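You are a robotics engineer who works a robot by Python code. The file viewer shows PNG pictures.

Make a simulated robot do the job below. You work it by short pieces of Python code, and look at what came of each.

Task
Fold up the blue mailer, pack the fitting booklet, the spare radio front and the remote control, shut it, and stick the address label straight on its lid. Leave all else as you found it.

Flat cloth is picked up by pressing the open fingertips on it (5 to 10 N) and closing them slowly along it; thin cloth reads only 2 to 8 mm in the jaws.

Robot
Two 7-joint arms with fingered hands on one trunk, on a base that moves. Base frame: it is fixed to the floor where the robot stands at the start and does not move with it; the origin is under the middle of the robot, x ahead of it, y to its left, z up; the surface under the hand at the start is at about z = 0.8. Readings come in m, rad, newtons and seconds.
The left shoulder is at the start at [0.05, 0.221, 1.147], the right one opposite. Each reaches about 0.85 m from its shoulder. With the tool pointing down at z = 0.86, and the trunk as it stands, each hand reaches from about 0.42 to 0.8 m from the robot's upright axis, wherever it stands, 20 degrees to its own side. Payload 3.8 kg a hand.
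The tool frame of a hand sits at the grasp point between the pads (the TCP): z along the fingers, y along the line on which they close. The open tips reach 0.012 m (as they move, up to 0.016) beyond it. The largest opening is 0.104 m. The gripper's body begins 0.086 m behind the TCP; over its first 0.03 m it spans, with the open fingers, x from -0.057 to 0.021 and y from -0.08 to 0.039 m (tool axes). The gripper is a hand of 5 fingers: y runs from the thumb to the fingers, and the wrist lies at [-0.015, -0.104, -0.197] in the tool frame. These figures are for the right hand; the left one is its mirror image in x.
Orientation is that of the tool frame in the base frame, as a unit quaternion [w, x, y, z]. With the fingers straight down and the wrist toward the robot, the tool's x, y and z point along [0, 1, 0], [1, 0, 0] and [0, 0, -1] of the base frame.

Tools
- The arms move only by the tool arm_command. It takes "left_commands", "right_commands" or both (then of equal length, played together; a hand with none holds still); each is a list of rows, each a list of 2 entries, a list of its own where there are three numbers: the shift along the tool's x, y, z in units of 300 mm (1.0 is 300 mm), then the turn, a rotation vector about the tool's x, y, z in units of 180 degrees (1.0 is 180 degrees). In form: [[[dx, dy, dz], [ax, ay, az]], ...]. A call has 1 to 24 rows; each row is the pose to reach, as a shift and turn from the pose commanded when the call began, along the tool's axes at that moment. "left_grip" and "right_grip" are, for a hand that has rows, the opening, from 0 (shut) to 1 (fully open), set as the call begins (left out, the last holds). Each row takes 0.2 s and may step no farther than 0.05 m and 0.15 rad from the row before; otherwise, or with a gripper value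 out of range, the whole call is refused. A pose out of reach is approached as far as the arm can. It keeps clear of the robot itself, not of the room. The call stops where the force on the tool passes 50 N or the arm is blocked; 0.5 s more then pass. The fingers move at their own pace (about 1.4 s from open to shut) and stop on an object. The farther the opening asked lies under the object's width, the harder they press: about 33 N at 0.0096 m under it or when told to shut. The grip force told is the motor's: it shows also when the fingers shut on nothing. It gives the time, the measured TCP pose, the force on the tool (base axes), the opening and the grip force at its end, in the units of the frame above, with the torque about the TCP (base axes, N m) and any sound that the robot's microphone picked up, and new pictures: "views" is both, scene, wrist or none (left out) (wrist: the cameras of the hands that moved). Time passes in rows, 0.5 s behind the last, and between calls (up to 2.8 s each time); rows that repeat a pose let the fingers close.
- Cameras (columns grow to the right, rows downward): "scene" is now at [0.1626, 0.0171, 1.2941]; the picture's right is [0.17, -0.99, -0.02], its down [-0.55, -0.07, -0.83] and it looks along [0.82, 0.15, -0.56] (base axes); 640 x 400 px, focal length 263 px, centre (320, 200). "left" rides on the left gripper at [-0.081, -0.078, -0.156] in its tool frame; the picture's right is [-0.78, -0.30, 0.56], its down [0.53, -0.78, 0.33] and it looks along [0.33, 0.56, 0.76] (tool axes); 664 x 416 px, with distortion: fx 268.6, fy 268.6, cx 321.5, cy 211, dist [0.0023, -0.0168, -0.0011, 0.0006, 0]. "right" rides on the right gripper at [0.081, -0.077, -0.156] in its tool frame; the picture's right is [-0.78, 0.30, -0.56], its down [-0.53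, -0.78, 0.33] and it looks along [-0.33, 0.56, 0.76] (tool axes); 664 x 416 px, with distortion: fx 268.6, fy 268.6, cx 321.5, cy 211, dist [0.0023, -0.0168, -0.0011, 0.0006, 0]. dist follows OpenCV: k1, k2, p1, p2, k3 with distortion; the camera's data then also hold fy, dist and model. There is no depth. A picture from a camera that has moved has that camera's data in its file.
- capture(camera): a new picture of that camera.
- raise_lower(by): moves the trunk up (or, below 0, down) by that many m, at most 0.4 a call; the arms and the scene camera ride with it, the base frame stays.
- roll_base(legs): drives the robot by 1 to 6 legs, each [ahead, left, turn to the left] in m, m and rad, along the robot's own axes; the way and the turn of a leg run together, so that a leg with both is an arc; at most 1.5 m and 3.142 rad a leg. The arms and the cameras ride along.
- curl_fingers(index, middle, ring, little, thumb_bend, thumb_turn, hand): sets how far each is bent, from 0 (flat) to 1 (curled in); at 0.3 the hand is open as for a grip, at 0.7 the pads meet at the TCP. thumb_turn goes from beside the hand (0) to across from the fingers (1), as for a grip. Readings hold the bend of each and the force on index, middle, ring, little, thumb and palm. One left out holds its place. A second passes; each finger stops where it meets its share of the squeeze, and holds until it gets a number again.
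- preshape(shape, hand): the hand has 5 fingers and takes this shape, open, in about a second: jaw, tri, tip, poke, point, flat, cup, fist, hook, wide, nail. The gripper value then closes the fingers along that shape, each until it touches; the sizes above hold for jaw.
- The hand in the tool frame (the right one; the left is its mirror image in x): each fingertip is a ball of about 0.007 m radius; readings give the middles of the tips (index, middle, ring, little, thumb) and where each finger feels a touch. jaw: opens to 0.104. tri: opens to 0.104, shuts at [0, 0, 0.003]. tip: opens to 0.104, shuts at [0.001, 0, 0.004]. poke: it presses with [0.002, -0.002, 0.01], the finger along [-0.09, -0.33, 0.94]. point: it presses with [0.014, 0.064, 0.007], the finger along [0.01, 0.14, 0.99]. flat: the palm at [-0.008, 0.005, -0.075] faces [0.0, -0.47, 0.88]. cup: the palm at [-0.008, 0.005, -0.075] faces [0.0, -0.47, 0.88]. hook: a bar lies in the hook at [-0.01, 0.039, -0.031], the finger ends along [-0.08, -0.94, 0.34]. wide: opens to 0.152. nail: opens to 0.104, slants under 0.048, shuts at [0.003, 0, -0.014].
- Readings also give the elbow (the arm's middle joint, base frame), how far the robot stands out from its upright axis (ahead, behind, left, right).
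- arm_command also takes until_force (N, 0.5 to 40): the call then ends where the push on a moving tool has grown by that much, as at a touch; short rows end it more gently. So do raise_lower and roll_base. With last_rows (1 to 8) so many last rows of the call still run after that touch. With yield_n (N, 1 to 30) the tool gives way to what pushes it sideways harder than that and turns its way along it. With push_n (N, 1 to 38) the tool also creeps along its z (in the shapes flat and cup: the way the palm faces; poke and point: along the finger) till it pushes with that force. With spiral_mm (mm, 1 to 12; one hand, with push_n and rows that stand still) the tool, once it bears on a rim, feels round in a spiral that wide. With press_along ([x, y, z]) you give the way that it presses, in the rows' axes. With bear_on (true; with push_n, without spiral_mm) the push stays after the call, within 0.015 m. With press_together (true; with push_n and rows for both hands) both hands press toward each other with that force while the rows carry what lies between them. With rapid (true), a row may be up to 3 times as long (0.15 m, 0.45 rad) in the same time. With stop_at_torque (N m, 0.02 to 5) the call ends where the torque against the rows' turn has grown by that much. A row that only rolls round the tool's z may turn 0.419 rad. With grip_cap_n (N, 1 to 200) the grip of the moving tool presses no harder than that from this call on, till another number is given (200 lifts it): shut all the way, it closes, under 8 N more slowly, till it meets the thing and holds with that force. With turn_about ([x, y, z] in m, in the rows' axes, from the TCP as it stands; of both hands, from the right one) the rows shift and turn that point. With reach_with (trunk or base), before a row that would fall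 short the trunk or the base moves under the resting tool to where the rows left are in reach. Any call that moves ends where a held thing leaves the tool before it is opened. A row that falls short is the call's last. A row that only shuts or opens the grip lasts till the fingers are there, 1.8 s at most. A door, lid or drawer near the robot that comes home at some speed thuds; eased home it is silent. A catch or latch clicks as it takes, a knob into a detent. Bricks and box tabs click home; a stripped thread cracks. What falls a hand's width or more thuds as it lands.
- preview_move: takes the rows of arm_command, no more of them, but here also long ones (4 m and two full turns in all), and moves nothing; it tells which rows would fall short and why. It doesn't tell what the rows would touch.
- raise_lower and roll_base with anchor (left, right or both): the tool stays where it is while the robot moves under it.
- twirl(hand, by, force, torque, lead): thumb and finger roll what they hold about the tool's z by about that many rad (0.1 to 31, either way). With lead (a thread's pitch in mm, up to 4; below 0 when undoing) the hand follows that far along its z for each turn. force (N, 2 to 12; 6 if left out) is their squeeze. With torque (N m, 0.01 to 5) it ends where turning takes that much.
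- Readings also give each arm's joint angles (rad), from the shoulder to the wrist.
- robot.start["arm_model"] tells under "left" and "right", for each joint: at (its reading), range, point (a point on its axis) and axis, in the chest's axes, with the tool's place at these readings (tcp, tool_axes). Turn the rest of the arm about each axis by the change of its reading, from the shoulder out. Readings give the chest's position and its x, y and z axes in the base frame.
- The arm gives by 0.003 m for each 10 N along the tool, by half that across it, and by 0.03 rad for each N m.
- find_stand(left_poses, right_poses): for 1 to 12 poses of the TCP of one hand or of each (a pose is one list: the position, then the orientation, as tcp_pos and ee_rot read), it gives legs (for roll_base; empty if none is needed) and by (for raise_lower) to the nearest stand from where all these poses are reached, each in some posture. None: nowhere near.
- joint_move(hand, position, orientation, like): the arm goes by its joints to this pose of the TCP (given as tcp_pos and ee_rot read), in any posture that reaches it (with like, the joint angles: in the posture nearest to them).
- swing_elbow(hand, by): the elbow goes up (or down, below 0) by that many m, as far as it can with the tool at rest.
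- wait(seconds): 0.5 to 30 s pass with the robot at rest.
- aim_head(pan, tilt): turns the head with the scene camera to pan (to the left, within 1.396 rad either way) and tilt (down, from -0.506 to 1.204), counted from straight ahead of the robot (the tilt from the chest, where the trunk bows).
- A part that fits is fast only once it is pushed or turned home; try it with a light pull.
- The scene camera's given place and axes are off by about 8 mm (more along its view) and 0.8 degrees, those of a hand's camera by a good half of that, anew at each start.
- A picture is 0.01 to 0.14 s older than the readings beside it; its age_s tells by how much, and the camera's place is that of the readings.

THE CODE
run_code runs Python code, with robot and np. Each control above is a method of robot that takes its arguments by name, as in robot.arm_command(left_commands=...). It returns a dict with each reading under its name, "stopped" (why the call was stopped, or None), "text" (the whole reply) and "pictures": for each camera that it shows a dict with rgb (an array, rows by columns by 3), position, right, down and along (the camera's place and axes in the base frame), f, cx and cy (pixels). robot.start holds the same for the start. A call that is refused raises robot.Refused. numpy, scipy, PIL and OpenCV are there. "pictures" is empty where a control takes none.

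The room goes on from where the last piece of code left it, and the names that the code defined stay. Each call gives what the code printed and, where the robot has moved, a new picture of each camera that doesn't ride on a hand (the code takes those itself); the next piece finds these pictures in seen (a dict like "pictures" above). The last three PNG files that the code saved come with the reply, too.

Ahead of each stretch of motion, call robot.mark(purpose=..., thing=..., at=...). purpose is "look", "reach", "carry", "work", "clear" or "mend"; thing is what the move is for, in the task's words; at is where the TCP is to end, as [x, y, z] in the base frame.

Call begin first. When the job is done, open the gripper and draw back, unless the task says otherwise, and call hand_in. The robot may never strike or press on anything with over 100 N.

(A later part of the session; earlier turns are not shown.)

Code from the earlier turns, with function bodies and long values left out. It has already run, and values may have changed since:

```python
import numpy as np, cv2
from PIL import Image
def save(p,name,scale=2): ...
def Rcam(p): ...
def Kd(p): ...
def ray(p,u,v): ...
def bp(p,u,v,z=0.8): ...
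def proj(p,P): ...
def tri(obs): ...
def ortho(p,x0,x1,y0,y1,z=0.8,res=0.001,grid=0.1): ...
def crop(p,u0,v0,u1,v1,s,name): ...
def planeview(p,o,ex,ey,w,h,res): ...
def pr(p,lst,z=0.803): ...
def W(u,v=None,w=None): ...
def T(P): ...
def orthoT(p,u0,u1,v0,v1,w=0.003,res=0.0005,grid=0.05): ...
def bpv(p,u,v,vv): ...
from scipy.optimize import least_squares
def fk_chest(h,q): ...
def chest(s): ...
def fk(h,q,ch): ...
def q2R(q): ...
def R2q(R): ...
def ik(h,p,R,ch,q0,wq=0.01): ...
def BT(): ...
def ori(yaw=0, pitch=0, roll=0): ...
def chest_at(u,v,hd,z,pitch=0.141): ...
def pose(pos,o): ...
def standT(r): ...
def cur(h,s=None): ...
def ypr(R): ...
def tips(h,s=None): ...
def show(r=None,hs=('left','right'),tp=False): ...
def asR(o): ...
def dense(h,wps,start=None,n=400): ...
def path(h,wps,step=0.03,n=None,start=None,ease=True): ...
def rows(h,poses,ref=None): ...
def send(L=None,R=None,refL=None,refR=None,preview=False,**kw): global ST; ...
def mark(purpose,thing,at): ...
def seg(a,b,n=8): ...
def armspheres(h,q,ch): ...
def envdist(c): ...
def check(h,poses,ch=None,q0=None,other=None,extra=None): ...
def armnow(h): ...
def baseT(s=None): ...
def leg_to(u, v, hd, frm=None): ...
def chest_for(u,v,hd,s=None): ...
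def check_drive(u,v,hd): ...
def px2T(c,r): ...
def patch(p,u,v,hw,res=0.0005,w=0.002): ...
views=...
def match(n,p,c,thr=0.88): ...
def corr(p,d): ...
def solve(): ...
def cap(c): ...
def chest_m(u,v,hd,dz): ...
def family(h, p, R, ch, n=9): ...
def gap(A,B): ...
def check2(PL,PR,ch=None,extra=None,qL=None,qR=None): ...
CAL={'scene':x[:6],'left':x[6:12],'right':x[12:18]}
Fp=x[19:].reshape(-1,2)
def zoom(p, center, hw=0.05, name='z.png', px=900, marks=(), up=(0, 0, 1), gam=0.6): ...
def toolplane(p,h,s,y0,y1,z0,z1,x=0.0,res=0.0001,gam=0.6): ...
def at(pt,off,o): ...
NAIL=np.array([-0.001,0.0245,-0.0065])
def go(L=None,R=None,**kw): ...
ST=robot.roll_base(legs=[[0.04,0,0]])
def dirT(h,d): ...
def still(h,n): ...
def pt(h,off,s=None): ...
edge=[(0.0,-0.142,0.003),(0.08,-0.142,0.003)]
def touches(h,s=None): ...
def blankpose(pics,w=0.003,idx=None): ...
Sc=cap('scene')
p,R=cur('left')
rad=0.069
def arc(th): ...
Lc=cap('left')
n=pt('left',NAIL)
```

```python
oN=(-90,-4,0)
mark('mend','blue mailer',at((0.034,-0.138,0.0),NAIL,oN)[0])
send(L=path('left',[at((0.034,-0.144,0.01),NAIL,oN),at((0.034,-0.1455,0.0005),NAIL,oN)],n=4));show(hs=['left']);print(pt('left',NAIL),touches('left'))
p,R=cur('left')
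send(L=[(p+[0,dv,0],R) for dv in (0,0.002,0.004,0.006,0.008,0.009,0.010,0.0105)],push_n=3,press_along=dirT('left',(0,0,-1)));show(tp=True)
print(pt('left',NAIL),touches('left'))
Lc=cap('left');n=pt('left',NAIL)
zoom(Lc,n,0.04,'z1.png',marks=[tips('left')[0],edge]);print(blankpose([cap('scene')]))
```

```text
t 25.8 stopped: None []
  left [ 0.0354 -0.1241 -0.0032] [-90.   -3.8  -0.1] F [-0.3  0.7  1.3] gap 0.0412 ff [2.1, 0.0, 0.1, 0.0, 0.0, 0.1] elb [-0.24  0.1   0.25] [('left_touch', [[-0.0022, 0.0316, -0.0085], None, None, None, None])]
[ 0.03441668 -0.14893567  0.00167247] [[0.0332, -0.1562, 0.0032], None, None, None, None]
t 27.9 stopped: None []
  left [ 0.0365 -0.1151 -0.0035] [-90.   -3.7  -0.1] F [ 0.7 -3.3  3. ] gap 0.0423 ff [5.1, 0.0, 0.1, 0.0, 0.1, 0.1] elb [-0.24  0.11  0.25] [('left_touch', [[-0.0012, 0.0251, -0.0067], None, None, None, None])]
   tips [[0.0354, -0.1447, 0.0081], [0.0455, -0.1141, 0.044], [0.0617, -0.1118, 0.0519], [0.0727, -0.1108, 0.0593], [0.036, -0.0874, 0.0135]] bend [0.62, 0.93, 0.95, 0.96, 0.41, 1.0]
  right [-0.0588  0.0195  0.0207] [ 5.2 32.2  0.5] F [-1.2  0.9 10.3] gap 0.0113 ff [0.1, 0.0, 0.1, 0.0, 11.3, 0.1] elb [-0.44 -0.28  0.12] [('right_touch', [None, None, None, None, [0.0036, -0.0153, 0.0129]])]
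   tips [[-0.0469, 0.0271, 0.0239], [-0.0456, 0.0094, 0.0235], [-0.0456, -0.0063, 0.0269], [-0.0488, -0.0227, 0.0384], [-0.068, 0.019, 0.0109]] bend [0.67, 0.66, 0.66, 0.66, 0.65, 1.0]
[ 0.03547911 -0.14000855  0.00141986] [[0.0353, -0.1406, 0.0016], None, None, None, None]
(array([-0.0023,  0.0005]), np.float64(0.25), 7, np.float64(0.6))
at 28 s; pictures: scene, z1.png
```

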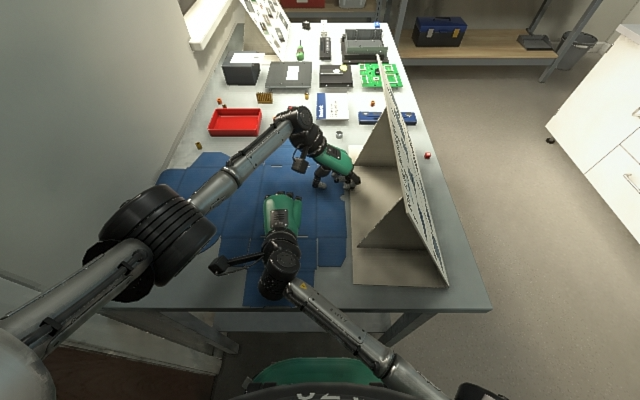

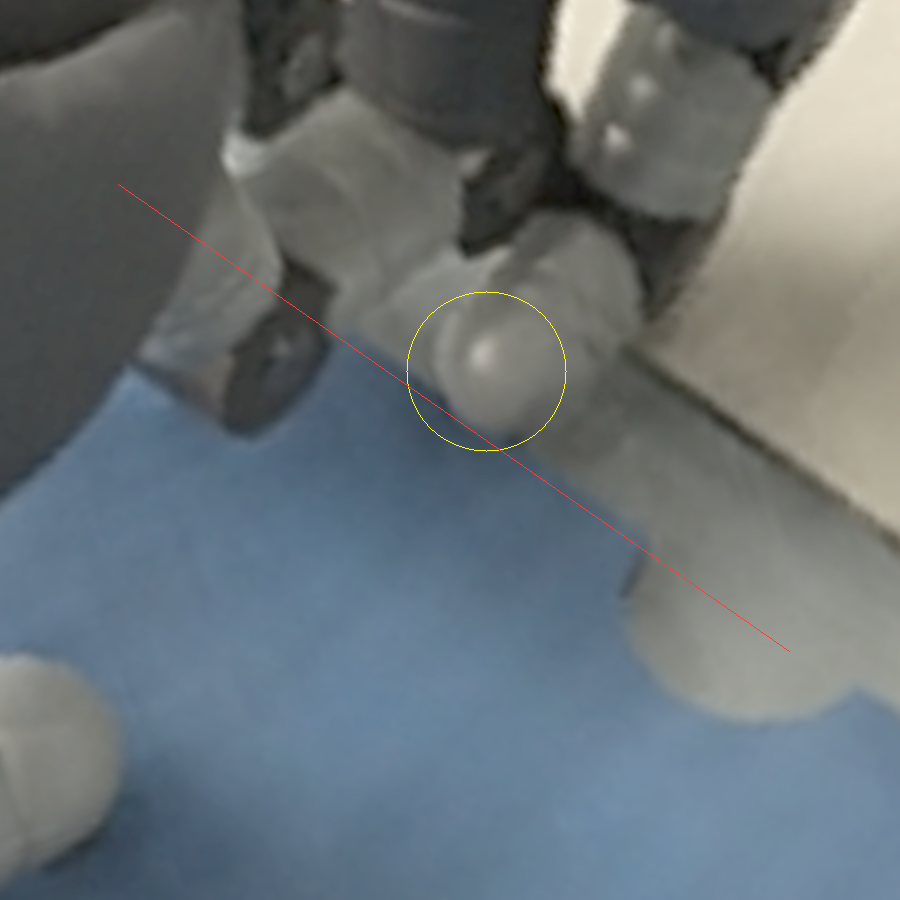

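```python
p,R=cur('left')
send(L=[(p+[0,dv,0],R) for dv in (0.0015,0.003,0.004)],push_n=3,press_along=dirT('left',(0,0,-1)));show(tp=True)
print(pt('left',NAIL),touches('left'))
Lc=cap('left');n=pt('left',NAIL)
zoom(Lc,n,0.04,'z1.png',marks=[tips('left')[0],edge]);print(blankpose([cap('scene')]))
```

```text
t 29.0 stopped: None []
  left [ 0.0366 -0.112  -0.0042] [-90.   -3.7  -0.1] F [ 0.8 -6.3  2.4] gap 0.0439 ff [7.1, 0.0, 0.1, 0.0, 0.0, 0.0] elb [-0.25  0.11  0.25] [('left_touch', [[0.0016, 0.0269, -0.0076], None, None, None, None])]
   tips [[0.0358, -0.1427, 0.008], [0.0456, -0.1109, 0.0433], [0.0617, -0.1086, 0.0512], [0.0727, -0.1076, 0.0586], [0.0361, -0.0842, 0.0128]] bend [0.61, 0.93, 0.95, 0.96, 0.41, 1.0]
  right [-0.0587  0.0196  0.0207] [ 5.2 32.2  0.5] F [-1.8  1.7 11.2] gap 0.0116 ff [0.0, 0.0, 0.0, 0.1, 11.4, 0.0] elb [-0.44 -0.28  0.12] [('right_touch', [None, None, None, None, [0.0042, -0.0148, 0.0122]])]
   tips [[-0.0468, 0.0271, 0.0239], [-0.0455, 0.0095, 0.0235], [-0.0455, -0.0063, 0.0269], [-0.0487, -0.0227, 0.0384], [-0.0679, 0.0191, 0.0109]] bend [0.67, 0.66, 0.66, 0.66, 0.65, 1.0]
[ 0.03554847 -0.1368187   0.00071986] [[0.0381, -0.1393, 0.0017], None, None, None, None]
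(array([-0.002 ,  0.0014]), np.float64(0.41), 7, np.float64(0.83))
at 29 s; pictures: scene, z1.png
```

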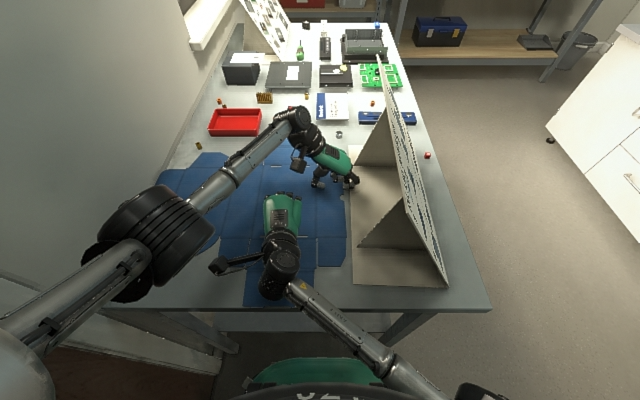

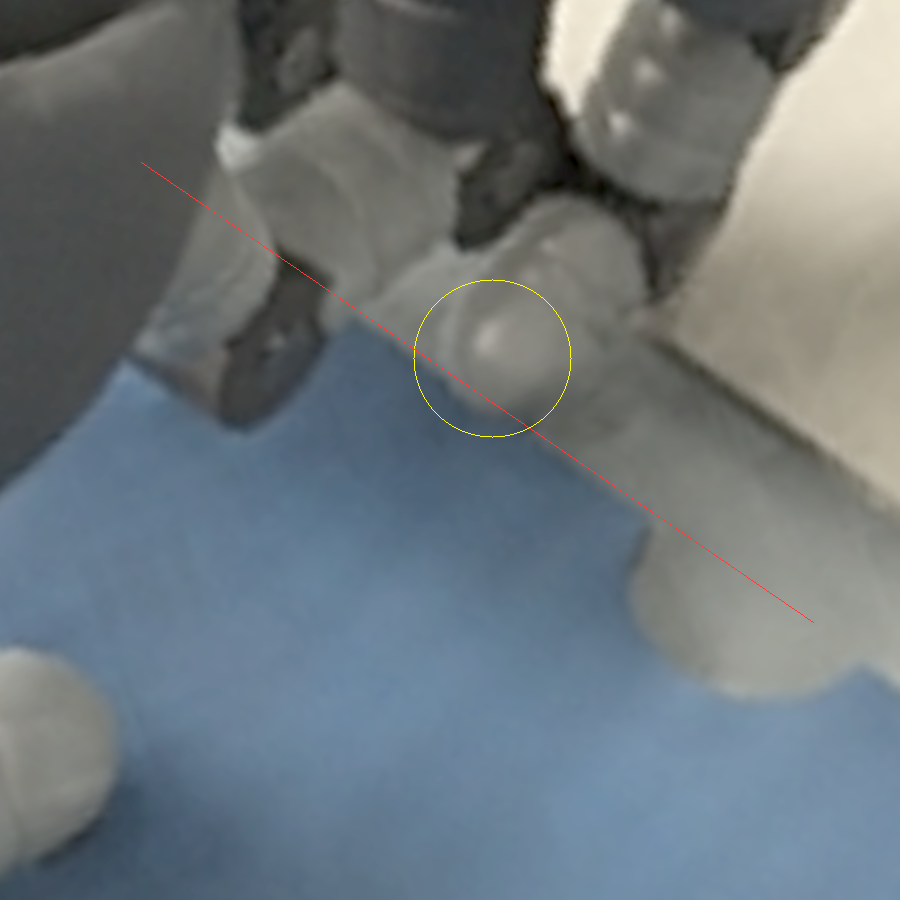

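```python
p,R=cur('left')
mark('work','blue mailer',p+arc(8))
send(L=[(p+arc(a),R) for a in (1,2.5,4,6,8)],push_n=5,press_along=dirT('left',(0,1,0)));show(tp=True)
print(pt('left',NAIL),touches('left'))
Lc=cap('left');n=pt('left',NAIL)
zoom(Lc,n,0.04,'z1.png',marks=[tips('left')[0],edge]);print(blankpose([cap('scene')]))
```

```text
t 30.4 stopped: None []
  left [ 0.0362 -0.1119  0.0039] [-90.   -4.   -0.2] F [ 1.7 -6.5 -1.2] gap 0.0411 ff [5.6, 0.1, 0.0, 0.0, 0.0, 0.1] elb [-0.24  0.12  0.25] [('left_touch', [[0.0026, 0.0238, -0.0067], None, None, None, None])]
   tips [[0.0351, -0.1406, 0.0151], [0.0453, -0.1112, 0.0513], [0.0615, -0.1089, 0.0593], [0.0725, -0.1079, 0.0666], [0.0358, -0.0843, 0.0211]] bend [0.63, 0.93, 0.95, 0.96, 0.41, 1.0]
  right [-0.0595  0.0204  0.0215] [ 5.5 32.2  0.5] F [-1.6  2.4 11.9] gap 0.0117 ff [0.1, 0.0, 0.0, 0.0, 11.4, 0.1] elb [-0.44 -0.28  0.12] [('right_touch', [None, None, None, None, [0.0036, -0.0156, 0.0128]])]
   tips [[-0.0476, 0.028, 0.0247], [-0.0462, 0.0104, 0.0243], [-0.0461, -0.0054, 0.0276], [-0.0493, -0.0218, 0.0391], [-0.0686, 0.0208, 0.0118]] bend [0.67, 0.66, 0.66, 0.66, 0.64, 1.0]
[ 0.03519727 -0.13682954  0.00867766] [[0.0388, -0.1361, 0.0089], None, None, None, None]
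(array([-0.0021,  0.0033]), np.float64(1.2), 8, np.float64(0.93))
at 31 s; pictures: scene, z1.png
```

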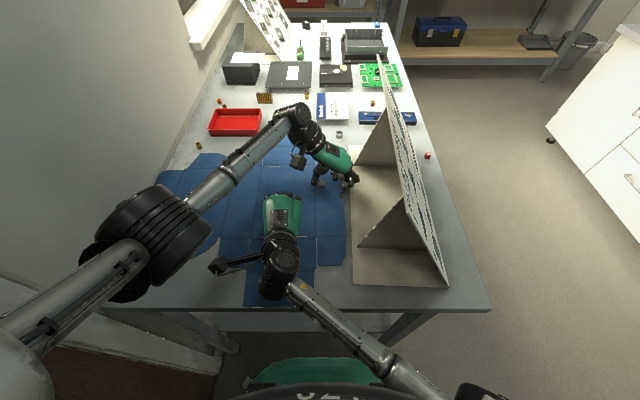

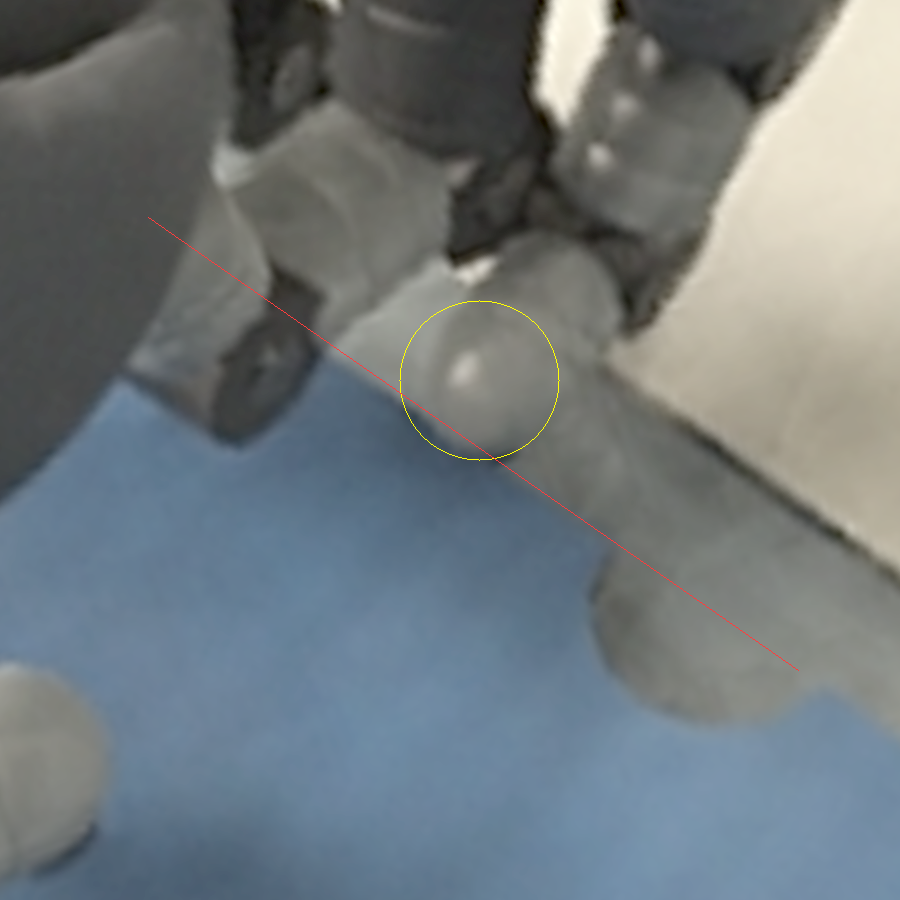

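```python
def radial(th): th=np.radians(th);return (0,np.cos(th),-np.sin(th))
for a0,angs in [(6,(9,13,17,21,26)),(26,(31,36,41,46))]:
    p,R=cur('left')
    mark('work','blue mailer',p+arc(angs[-1])-arc(a0))
    send(L=[(p+arc(a)-arc(a0),R) for a in angs],push_n=4,press_along=dirT('left',radial((a0+angs[-1])/2)));show(hs=['left'])
    print(pt('left',NAIL),touches('left'))
    if ST['left_finger forces'][0]<1: break
save(cap('left'),'l.png');save(cap('right'),'r.png')
```

```text
t 31.9 stopped: None []
  left [ 0.0369 -0.0977  0.0268] [-90.   -3.9  -0. ] F [-0.4  0.2 -0.4] gap 0.0417 ff [0.0, 0.0, 0.1, 0.0, 0.1, 0.1] elb [-0.25  0.13  0.25] []
[ 0.03583851 -0.12255424  0.03160987] []
at 32 s; pictures: scene, l.png, r.png
```

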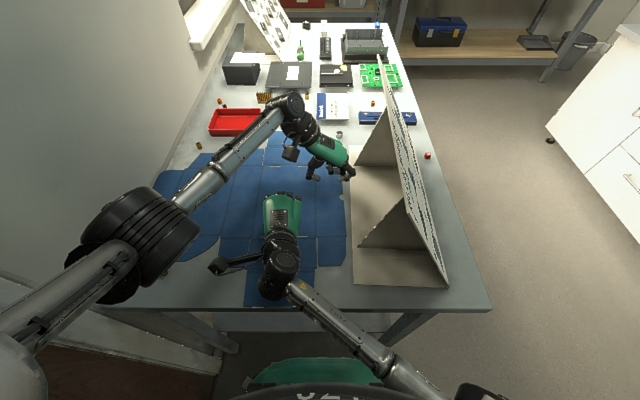

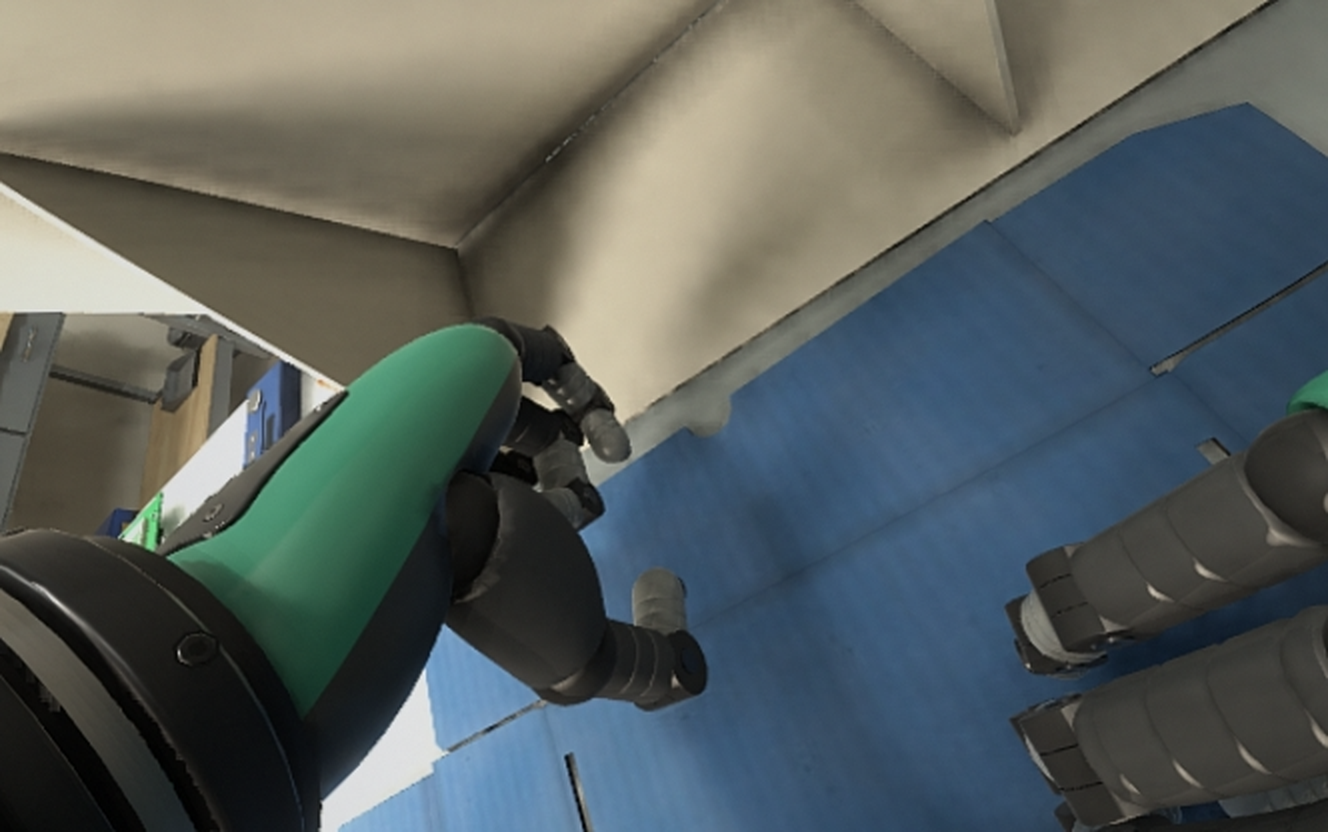

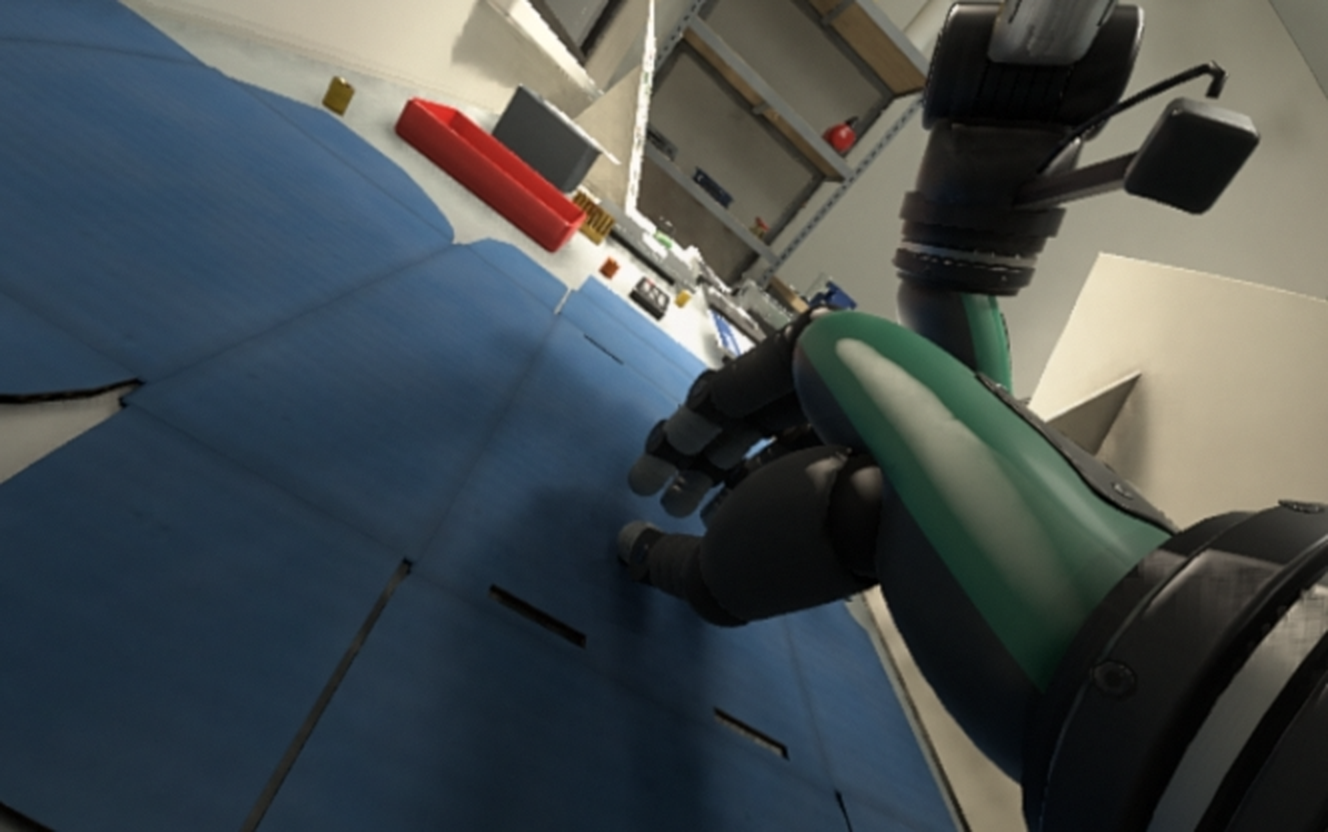

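```python
Lc=cap('left');Sc=cap('scene')
print(blankpose([Sc],idx=[0,1,2,3,9,10,12,13,14,15,16,17,22,23,24,25,26]))
Image.fromarray(orthoT(Lc,-0.2,0.14,-0.18,0.02,w=0.003,res=0.0003,grid=0.02)).save('z1.png')
Image.fromarray(orthoT(Sc,-0.2,0.14,-0.18,0.02,w=0.003,res=0.0003,grid=0.02)).save('z2.png')
for i in range(3): print(robot.capture(camera='scene')['left_ft_force'])
```

```text
(array([-0.003 ,  0.0029]), np.float64(0.94), 6, np.float64(0.6))
Traceback (most recent call last):
  File "code32", line 6, in <module>
    for i in range(3): print(robot.capture(camera='scene')['left_ft_force'])
                             ~~~~~~~~~~~~~~~~~~~~~~~~~~~~~^^^^^^^^^^^^^^^^^
KeyError: 'left_ft_force'
at 32 s; pictures: z1.png, z2.png
```

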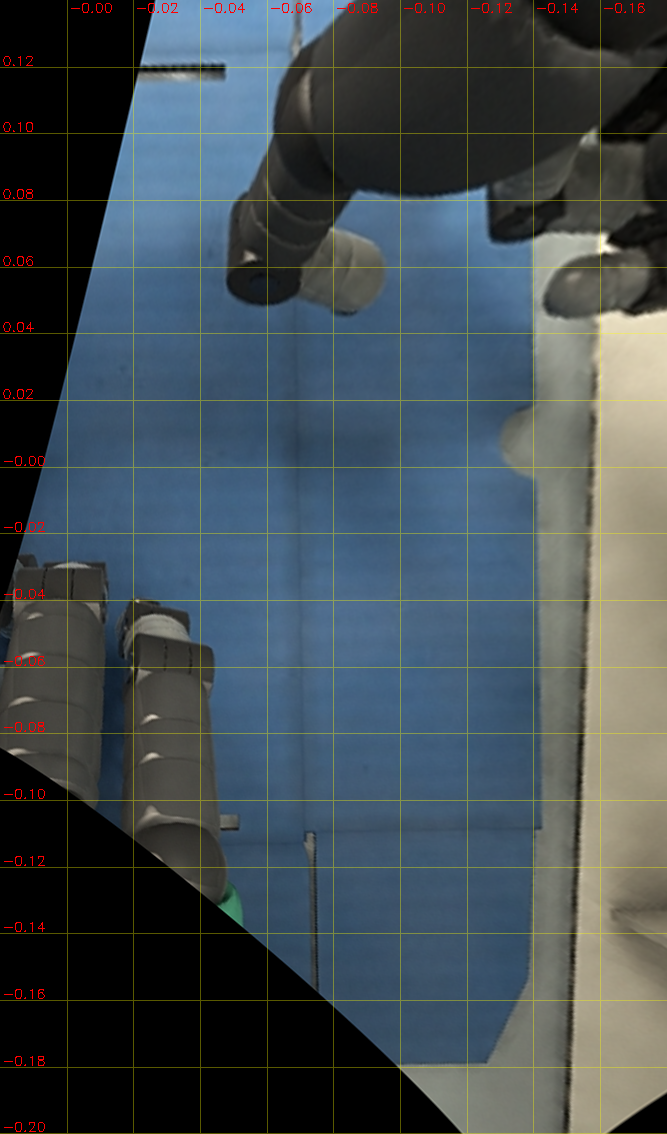

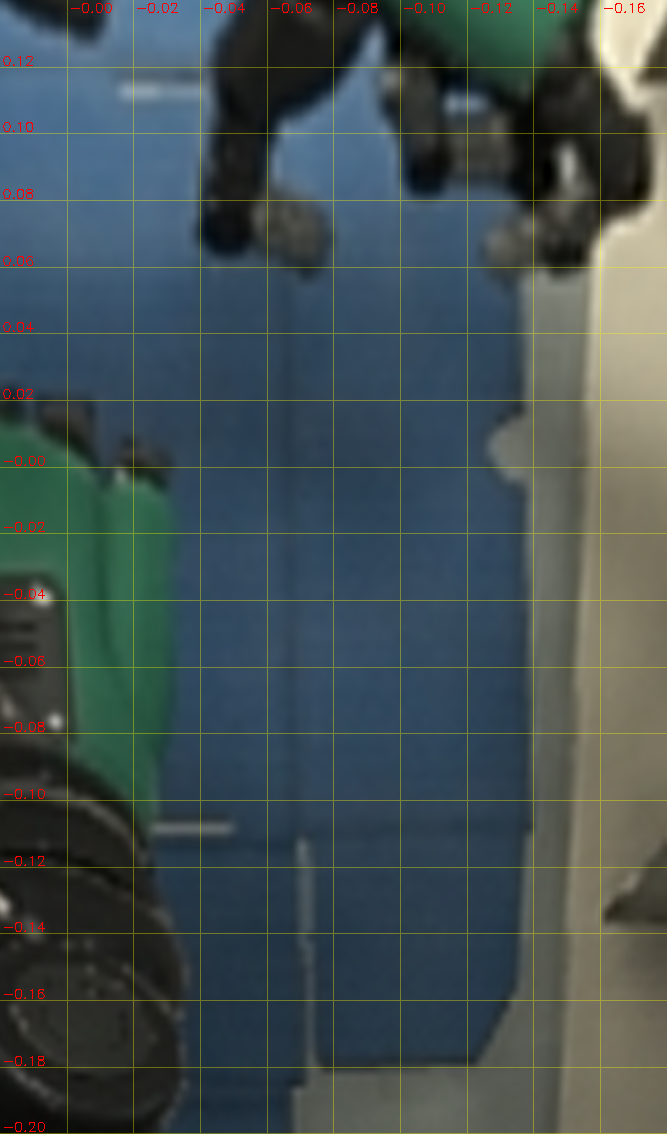

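```python
mark('mend','blue mailer',cur('left')[0])
ST=robot.preshape(shape='point',hand='left');show(tp=True);print(ST['left_fingertips'])
IX=np.array(ST['left_fingertips'][0])
PL=path('left',[at((0.03,-0.151,0.018),IX,(-90,0,0)),at((0.03,-0.150,0.011),IX,(-90,3,0))],n=4)
check2(PL+[at((0.03,-0.145,0.015),IX,(-90,-30,0)),at((0.03,-0.10,0.07),IX,(-90,-30,0))],[cur('right')])
save(cap('left'),'l.png')
```

```text
t 33.5 stopped: None []
  left [ 0.0369 -0.0979  0.0267] [-90.   -4.   -0.2] F [0.1 0.9 0.4] gap 0.096 ff [0.0, 0.1, 0.0, 0.1, 0.0, 0.1] elb [-0.25  0.13  0.25] []
   tips [[0.0228, -0.1617, 0.0225], [0.0465, -0.093, 0.0815], [0.0625, -0.0916, 0.084], [0.0742, -0.0921, 0.09], [0.0175, -0.1329, 0.0517]] bend [0.28, 0.99, 0.96, 0.97, 1.0, 0.61]
  right [-0.0573  0.0212  0.0213] [ 5.4 32.2  0.6] F [-1.4  0.7 10.9] gap 0.0114 ff [0.0, 0.0, 0.1, 0.0, 11.6, 0.0] elb [-0.45 -0.28  0.12] [('right_touch', [None, None, None, None, [0.0038, -0.0159, 0.0125]])]
   tips [[-0.0454, 0.0289, 0.0245], [-0.044, 0.0112, 0.0241], [-0.0439, -0.0046, 0.0274], [-0.0471, -0.021, 0.0389], [-0.0669, 0.0198, 0.012]] bend [0.67, 0.66, 0.66, 0.66, 0.65, 1.0]
[[-0.014, 0.064, -0.0002], [0.0095, -0.0087, -0.0544], [0.0255, -0.0103, -0.0568], [0.0371, -0.0102, -0.0628], [-0.0194, 0.0332, -0.0273]]
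left ikerr 0.000 {'card': (0.031, 'wrist', 4)} q [ 1.21  0.03 -0.94  0.86  0.94 -1.62 -0.93]
right ikerr 0.000 {} q [ 0.16 -0.02 -0.92  1.62 -0.96 -0.95  1.14]
arms gap (0.034, 'cam', 'knuckle', 3)
at 34 s; pictures: scene, l.png
```

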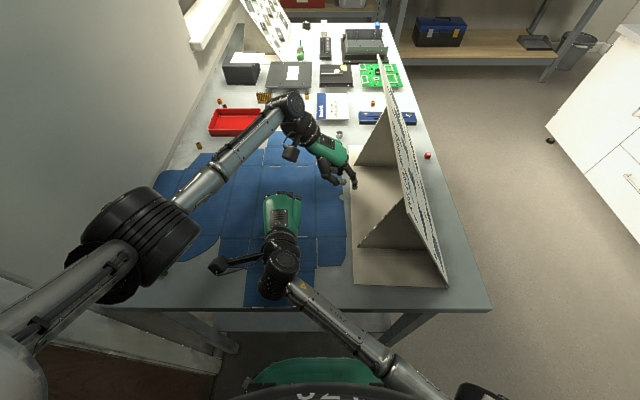

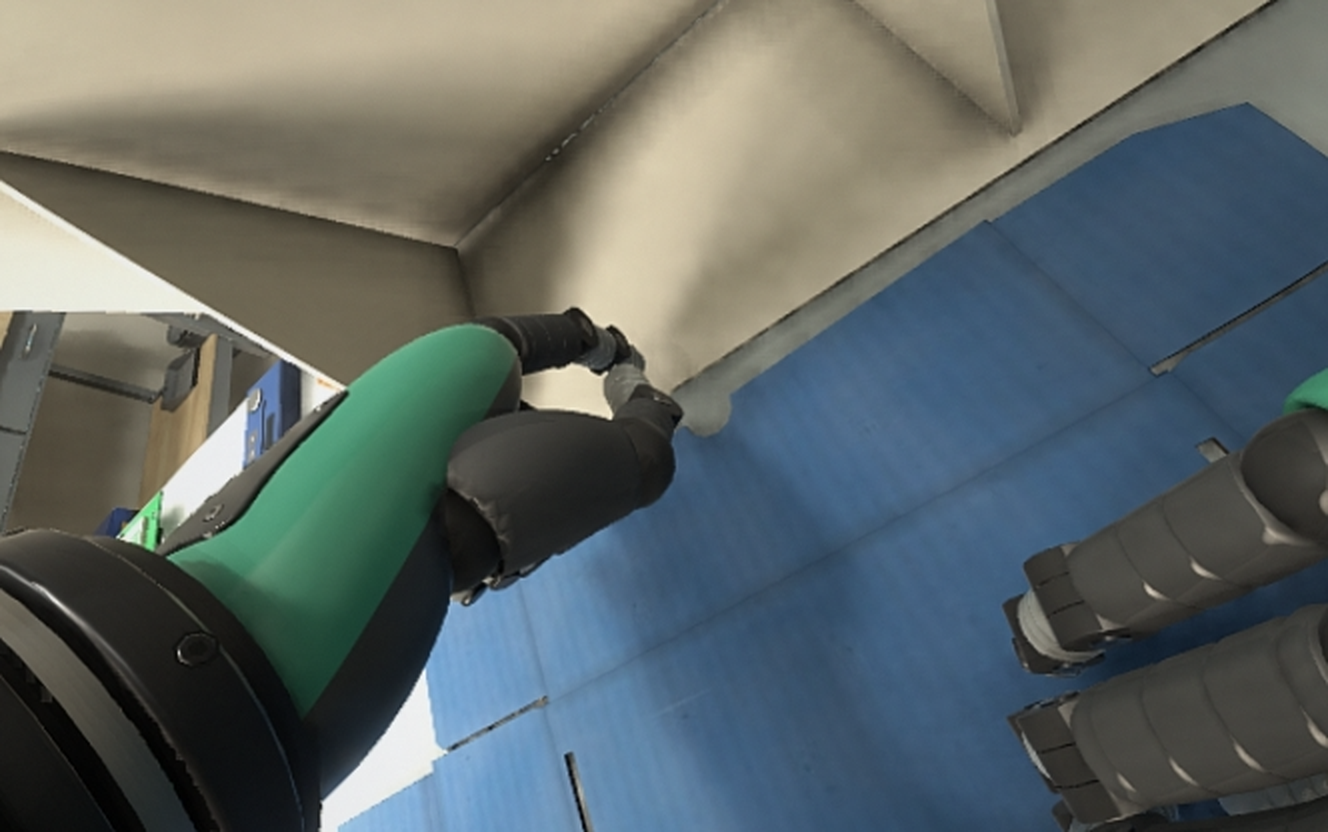

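```python
mark('work','blue mailer',cur('right')[0])
send(R=still('right',4),push_n=24,bear_on=True,press_along=dirT('right',(0,0,-1)));show(hs=['right'])
oP=(-90,2,0)
mark('mend','blue mailer',at((0.03,-0.147,0.006),IX,oP)[0])
send(L=path('left',[at((0.03,-0.149,0.017),IX,oP),at((0.03,-0.148,0.011),IX,oP)],n=3));print(tips('left')[0])
p,R=cur('left');t0=tips('left')[0];d=np.array([0,-0.147-t0[1],0])
send(L=[(p+d-[0,0,dz],R) for dz in (0.002,0.004,0.006,0.008)],until_force=2);show(hs=['left']);print(tips('left')[0],touches('left'))
p,R=cur('left')
send(L=[(p+[0,dv,0],R) for dv in np.arange(1,9)*0.002],until_force=7);show();print(tips('left')[0],touches('left'))
```

```text
t 34.8 stopped: None []
  right [-0.0614  0.0211  0.0172] [ 5.7 32.5  0.7] F [-8.2 -1.1 23. ] gap 0.0122 ff [0.1, 0.0, 0.1, 0.0, 22.6, 0.1] elb [-0.45 -0.28  0.12] [('right_mean force', [-4.68, 3.59, 18.93]), ('right_touch', [None, None, None, None, [0.0039, -0.0107, 0.0105]])]
[ 0.03162856 -0.14821817  0.01013513]
t 38.1 stopped: stopped in row 4 (left hand): the force on the tool changed by as much as was asked; the commanded pose now lies on the row's line, as far along as the tool got []
  left [ 0.0473 -0.0826  0.0036] [-90.    1.9  -0.1] F [-0.3  0.3  1.5] gap 0.0 ff [1.0, 0.0, 0.0, 0.1, 0.0, 0.0] elb [-0.24  0.13  0.25] [('left_touch', [[-0.0141, 0.0625, 0.0068], None, None, None, None])]
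[ 0.03390897 -0.14637806  0.00665077] [[0.0332, -0.1453, -0.0011], None, None, None, None]
t 40.1 stopped: None []
  left [ 0.047  -0.0672  0.0056] [-90.    2.1  -0. ] F [-0.1 -2.4  3.4] gap 0.0 ff [3.6, 0.0, 0.1, 0.0, 0.0, 0.1] elb [-0.25  0.14  0.25] [('left_touch', [[-0.0145, 0.0631, 0.0054], None, None, None, None])]
  right [-0.0592  0.0192  0.0193] [ 5.3 32.6  0.6] F [-2.4 -0.7 23.4] gap 0.013 ff [0.1, 0.0, 0.0, 0.0, 23.9, 0.0] elb [-0.45 -0.28  0.12] [('right_touch', [None, None, None, None, [0.0036, -0.0131, 0.0112]])]
[ 0.03358498 -0.13090674  0.00888414] [[0.0325, -0.1304, 0.0026], None, None, None, None]
at 40 s; pictures: scene
```

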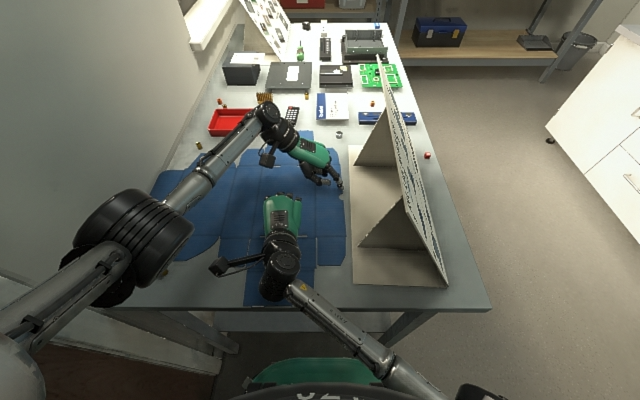

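```python
p,R=cur('left')
mark('mend','blue mailer',at((0.03,-0.138,0.0),NAIL,(-90,-5,0))[0])
send(L=path('left',[(p+[-0.006,-0.012,0.022],(-90,-3,0))],n=3))
ST=robot.preshape(shape='nail',hand='left')
oN=(-90,-5,0)
send(L=path('left',[at((0.03,-0.147,0.027),NAIL,oN)],n=4),left_grip=0.40)
send(L=path('left',[at((0.03,-0.1445,0.008),NAIL,oN)],n=3));show(hs=['left']);print(pt('left',NAIL),ST['left_fingertips'][0])
p,R=cur('left');n=pt('left',NAIL);d=np.array([0,-0.144-n[1],0])
send(L=[(p+d-[0,0,dz],R) for dz in (0.003,0.006,0.008,0.010,0.012)],until_force=2.5);show(hs=['left']);print(pt('left',NAIL),touches('left'))
p,R=cur('left')
send(L=[(p+[0,dv,-0.001],R) for dv in np.arange(1,9)*0.002],until_force=9);show();print(pt('left',NAIL),touches('left'),ST['left_fingertips'][0],ST['left_touch'])
```

```text
t 44.9 stopped: None []
  left [ 0.0296 -0.1189  0.0025] [-89.9  -5.3  -0.3] F [0.2 0.1 0. ] gap 0.0411 ff [0.0, 0.0, 0.0, 0.0, 0.1, 0.1] elb [-0.25  0.11  0.25] []
[ 0.02870212 -0.14389298  0.00672387] [-0.0027, 0.0277, -0.0141]
t 46.4 stopped: stopped in row 5 (left hand): the force on the tool changed by as much as was asked; the commanded pose now lies on the row's line, as far along as the tool got []
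  left [ 0.0302 -0.1185 -0.0041] [-89.9  -5.1  -0.2] F [1.3 0.3 1.9] gap 0.0414 ff [1.8, 0.1, 0.1, 0.1, 0.0, 0.1] elb [-0.24  0.11  0.25] [('left_touch', [[-0.0011, 0.0363, -0.0091], None, None, None, None])]
[ 0.02924546 -0.14343074  0.00021906] [[0.0292, -0.1554, 0.0018], None, None, None, None]
t 48.5 stopped: None []
  left [ 0.031  -0.1067 -0.0026] [-90.   -4.9   0.1] F [-0.  -7.7  1.8] gap 0.0459 ff [8.3, 0.0, 0.0, 0.0, 0.0, 0.0] elb [-0.25  0.12  0.24] [('left_touch', [[0.0015, 0.0281, -0.0066], None, None, None, None])]
  right [-0.0588  0.0189  0.0194] [ 5.5 32.8  0.9] F [-2.6  0.9 24. ] gap 0.0134 ff [0.0, 0.0, 0.0, 0.1, 23.9, 0.1] elb [-0.45 -0.28  0.12] [('right_touch', [None, None, None, None, [0.0044, -0.0142, 0.0106]])]
[ 0.02992847 -0.13165178  0.00178442] [[0.0324, -0.1352, 0.0016], None, None, None, None] [-0.001, 0.0316, -0.0135] [[0.0015, 0.0281, -0.0066], None, None, None, None]
at 48 s; pictures: scene
```

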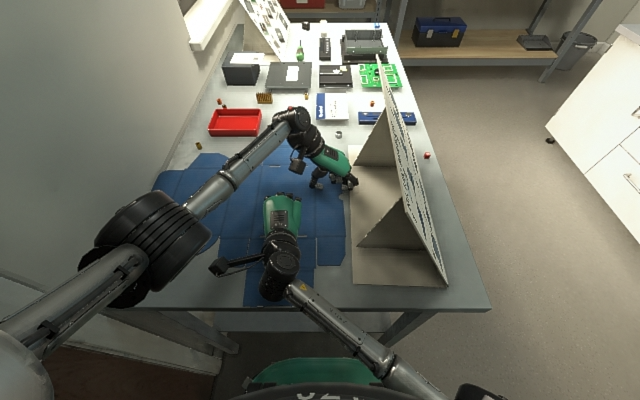

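```python
BI=[0,1,2,3,9,10,12,13,14,15,16,17,22,23,24,25,26]
print(blankpose([cap('scene')],idx=BI))
NL=np.array([-0.001,0.0275,-0.0066])
n0=pt('left',NL)
mark('work','blue mailer',cur('left')[0]+arc(8))
send(L=[at(n0+arc(a),NL,(-90,pi_,0)) for a,pi_ in ((1,-6),(2.5,-8.5),(4,-12),(6,-16),(8,-20),(8,-20),(8,-20))],push_n=8,press_along=dirT('left',(0,1,0)));show()
print(pt('left',NL),touches('left'),ST['left_fingertips'][0],ST['left_touch'],np.array(ST['left_mean force'])@BT())
print(blankpose([cap('scene')],idx=BI))
zoom(cap('left'),pt('left',NL),0.04,'z1.png');
```

```text
(array([-0.0025,  0.0028]), np.float64(1.0), 4, np.float64(0.68))
t 50.4 stopped: None []
  left [ 0.0313 -0.1098  0.0132] [-90.4 -19.7  -0. ] F [  4.3 -11.2  -1. ] gap 0.042 ff [11.6, 0.0, 0.1, 0.0, 0.1, 0.0] elb [-0.23  0.09  0.27] [('left_mean force', [-2.65, -11.77, -1.03]), ('left_touch', [[0.0011, 0.0235, -0.0069], None, None, None, None])]
  right [-0.0587  0.0193  0.0194] [ 5.6 32.6  1. ] F [-4.6  1.1 24. ] gap 0.0139 ff [0.1, 0.0, 0.0, 0.1, 24.1, 0.0] elb [-0.45 -0.28  0.12] [('right_mean force', [-1.65, 2.14, 23.64]), ('right_touch', [None, None, None, None, [0.0037, -0.0139, 0.0108]])]
[ 0.03010031 -0.13786458  0.01013476] [[0.0322, -0.1342, 0.0118], None, None, None, None] [-0.0016, 0.0276, -0.0139] [[0.0011, 0.0235, -0.0069], None, None, None, None] [  3.78050811 -11.45701351  -1.03      ]
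(array([-0.0028,  0.0017]), np.float64(0.45), 4, np.float64(0.9))
at 50 s; pictures: scene, z1.png
```

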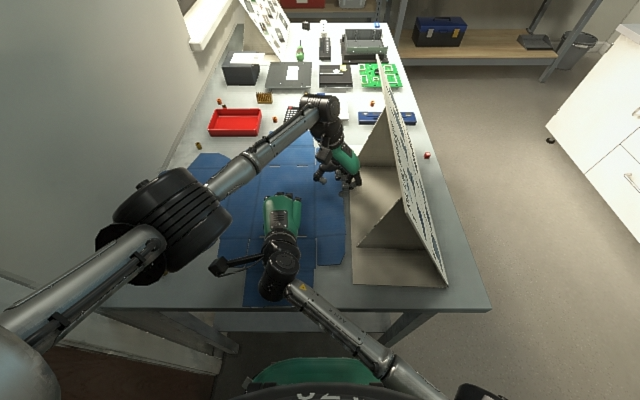

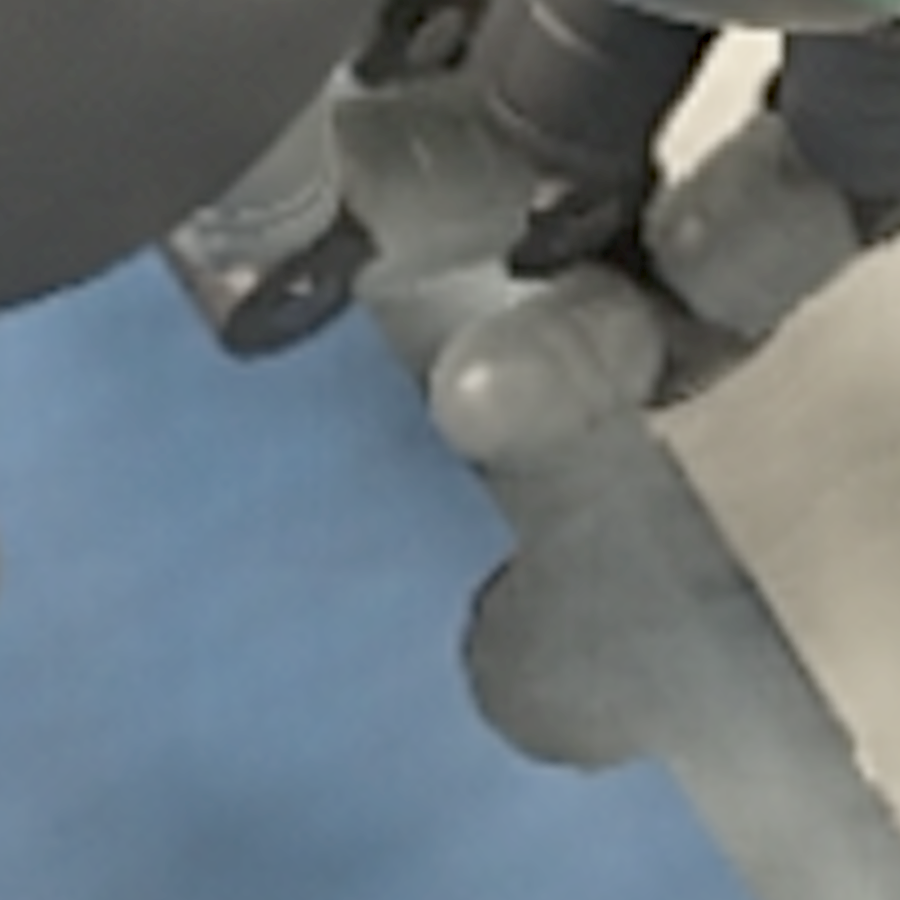

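```python
NL=np.array([-0.001,0.0237,-0.0068])
n0=pt('left',NL);a0=8.5
mark('work','blue mailer',cur('left')[0]+arc(20)-arc(a0))
send(L=[at(n0+arc(a)-arc(a0)+[0.001,0,0],NL,(-90,pi_,0)) for a,pi_ in ((10,-21),(12,-22),(14,-23),(16,-24),(18,-25),(20,-25),(20,-25),(20,-25))],push_n=11,press_along=dirT('left',radial(14)));show()
print(pt('left',NL),touches('left'),ST['left_fingertips'][0],ST.get('left_touch'),np.array(ST['left_mean force'])@BT())
print(blankpose([cap('scene')],idx=BI))
zoom(cap('left'),pt('left',NL),0.04,'z1.png');
```

```text
t 52.5 stopped: None []
  left [ 0.031  -0.1072  0.0288] [-90.  -25.   -0.1] F [  1.8 -11.4  -0.6] gap 0.0411 ff [10.6, 0.0, 0.0, 0.0, 0.0, 0.0] elb [-0.23  0.08  0.28] [('left_mean force', [-4.57, -10.25, -0.41]), ('left_touch', [[-0.005, 0.0229, -0.0069], None, None, None, None])]
  right [-0.0602  0.0198  0.0195] [ 5.5 32.5  0.9] F [-3.9  1.5 23.7] gap 0.0118 ff [0.1, 0.0, 0.1, 0.0, 23.6, 0.0] elb [-0.45 -0.28  0.12] [('right_mean force', [-3.91, 2.74, 23.52]), ('right_touch', [None, None, None, None, [0.0033, -0.0132, 0.0114]])]
[ 0.03001921 -0.13157065  0.02494197] [[0.026, -0.1309, 0.0254], None, None, None, None] [-0.0007, 0.0267, -0.0132] [[-0.005, 0.0229, -0.0069], None, None, None, None] [  1.35216397 -11.14087306  -0.41      ]
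(array([-0.0029,  0.0027]), np.float64(0.78), 2, np.float64(0.83))
at 52 s; pictures: scene, z1.png
```

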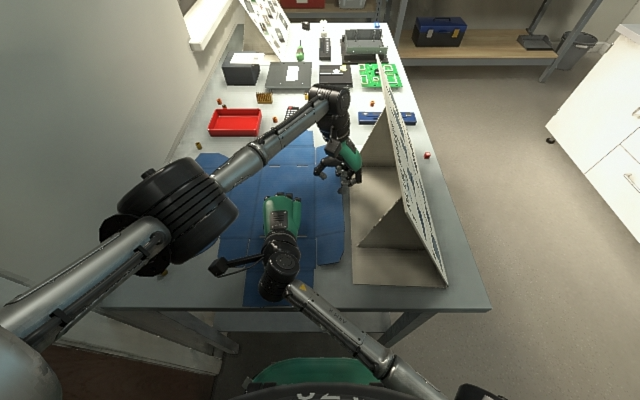

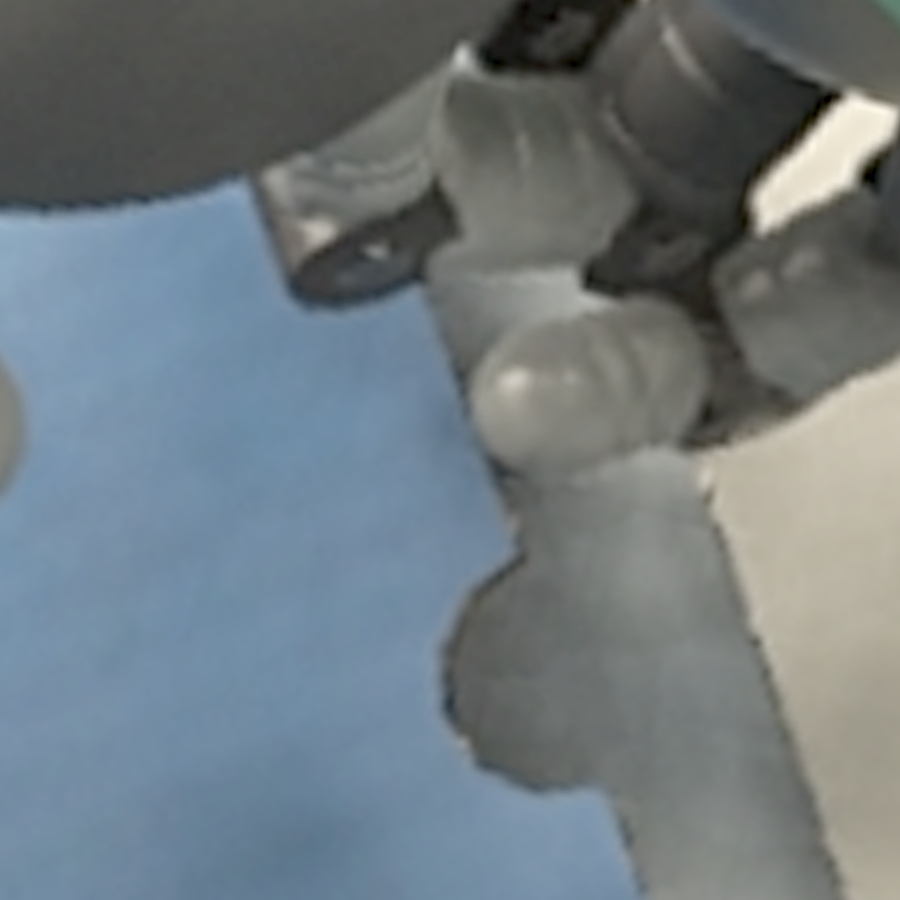

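```python
def crease_force(th):
    F=np.array(ST['left_mean force'] if 'left_mean force' in ST else ST['left_ft_force'])@BT();th=np.radians(th)
    return 'Ft %.1f Nr %.1f'%(-(F[1]*np.sin(th)+F[2]*np.cos(th)),-(F[1]*np.cos(th)-F[2]*np.sin(th)))
for a0,angs,N in [(20,(23,26.5,30,34,38),12),(38,(42,47,52,57,62),11)]:
    n0=pt('left',NL)
    mark('work','blue mailer',cur('left')[0]+arc(angs[-1])-arc(a0))
    send(L=[at(n0+arc(a)-arc(a0),NL,(-90,-25,0)) for a in angs],push_n=N,press_along=dirT('left',radial((a0+angs[-1])/2)));show(hs=['left'])
    print(pt('left',NL),touches('left'),crease_force(angs[-1]))
    if ST['left_finger forces'][0]<1: break
show(hs=['right'])
save(cap('left'),'l.png');save(cap('right'),'r.png')
```

```text
t 54.0 stopped: None []
  left [ 0.0305 -0.0962  0.0491] [-90.  -24.8  -0. ] F [ -0.  -12.4   4. ] gap 0.0417 ff [12.0, 0.1, 0.0, 0.0, 0.0, 0.0] elb [-0.23  0.09  0.28] [('left_touch', [[-0.0043, 0.024, -0.0071], None, None, None, None])]
[ 0.02948862 -0.12059158  0.0453326 ] [[0.0262, -0.121, 0.0455], None, None, None, None] Ft 4.5 Nr 12.2
t 55.5 stopped: None []
  left [ 0.0302 -0.0717  0.0684] [-89.7 -25.3   0. ] F [-1.2 -6.1  8.4] gap 0.0381 ff [10.2, 0.0, 0.1, 0.0, 0.0, 0.0] elb [-0.23  0.12  0.28] [('left_touch', [[-0.0067, 0.0198, -0.0077], None, None, None, None])]
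[ 0.0293627  -0.09600583  0.06442712] [[0.0236, -0.0929, 0.0669], None, None, None, None] Ft 1.4 Nr 10.3
t 55.5 stopped: None []
  right [-0.0602  0.0209  0.0187] [ 5.4 32.6  0.8] F [-2.7 -0.4 22.7] gap 0.0143 ff [0.0, 0.1, 0.0, 0.1, 22.2, 0.1] elb [-0.45 -0.28  0.12] [('right_touch', [None, None, None, None, [0.0042, -0.013, 0.0114]])]
at 55 s; pictures: scene, l.png, r.png
```

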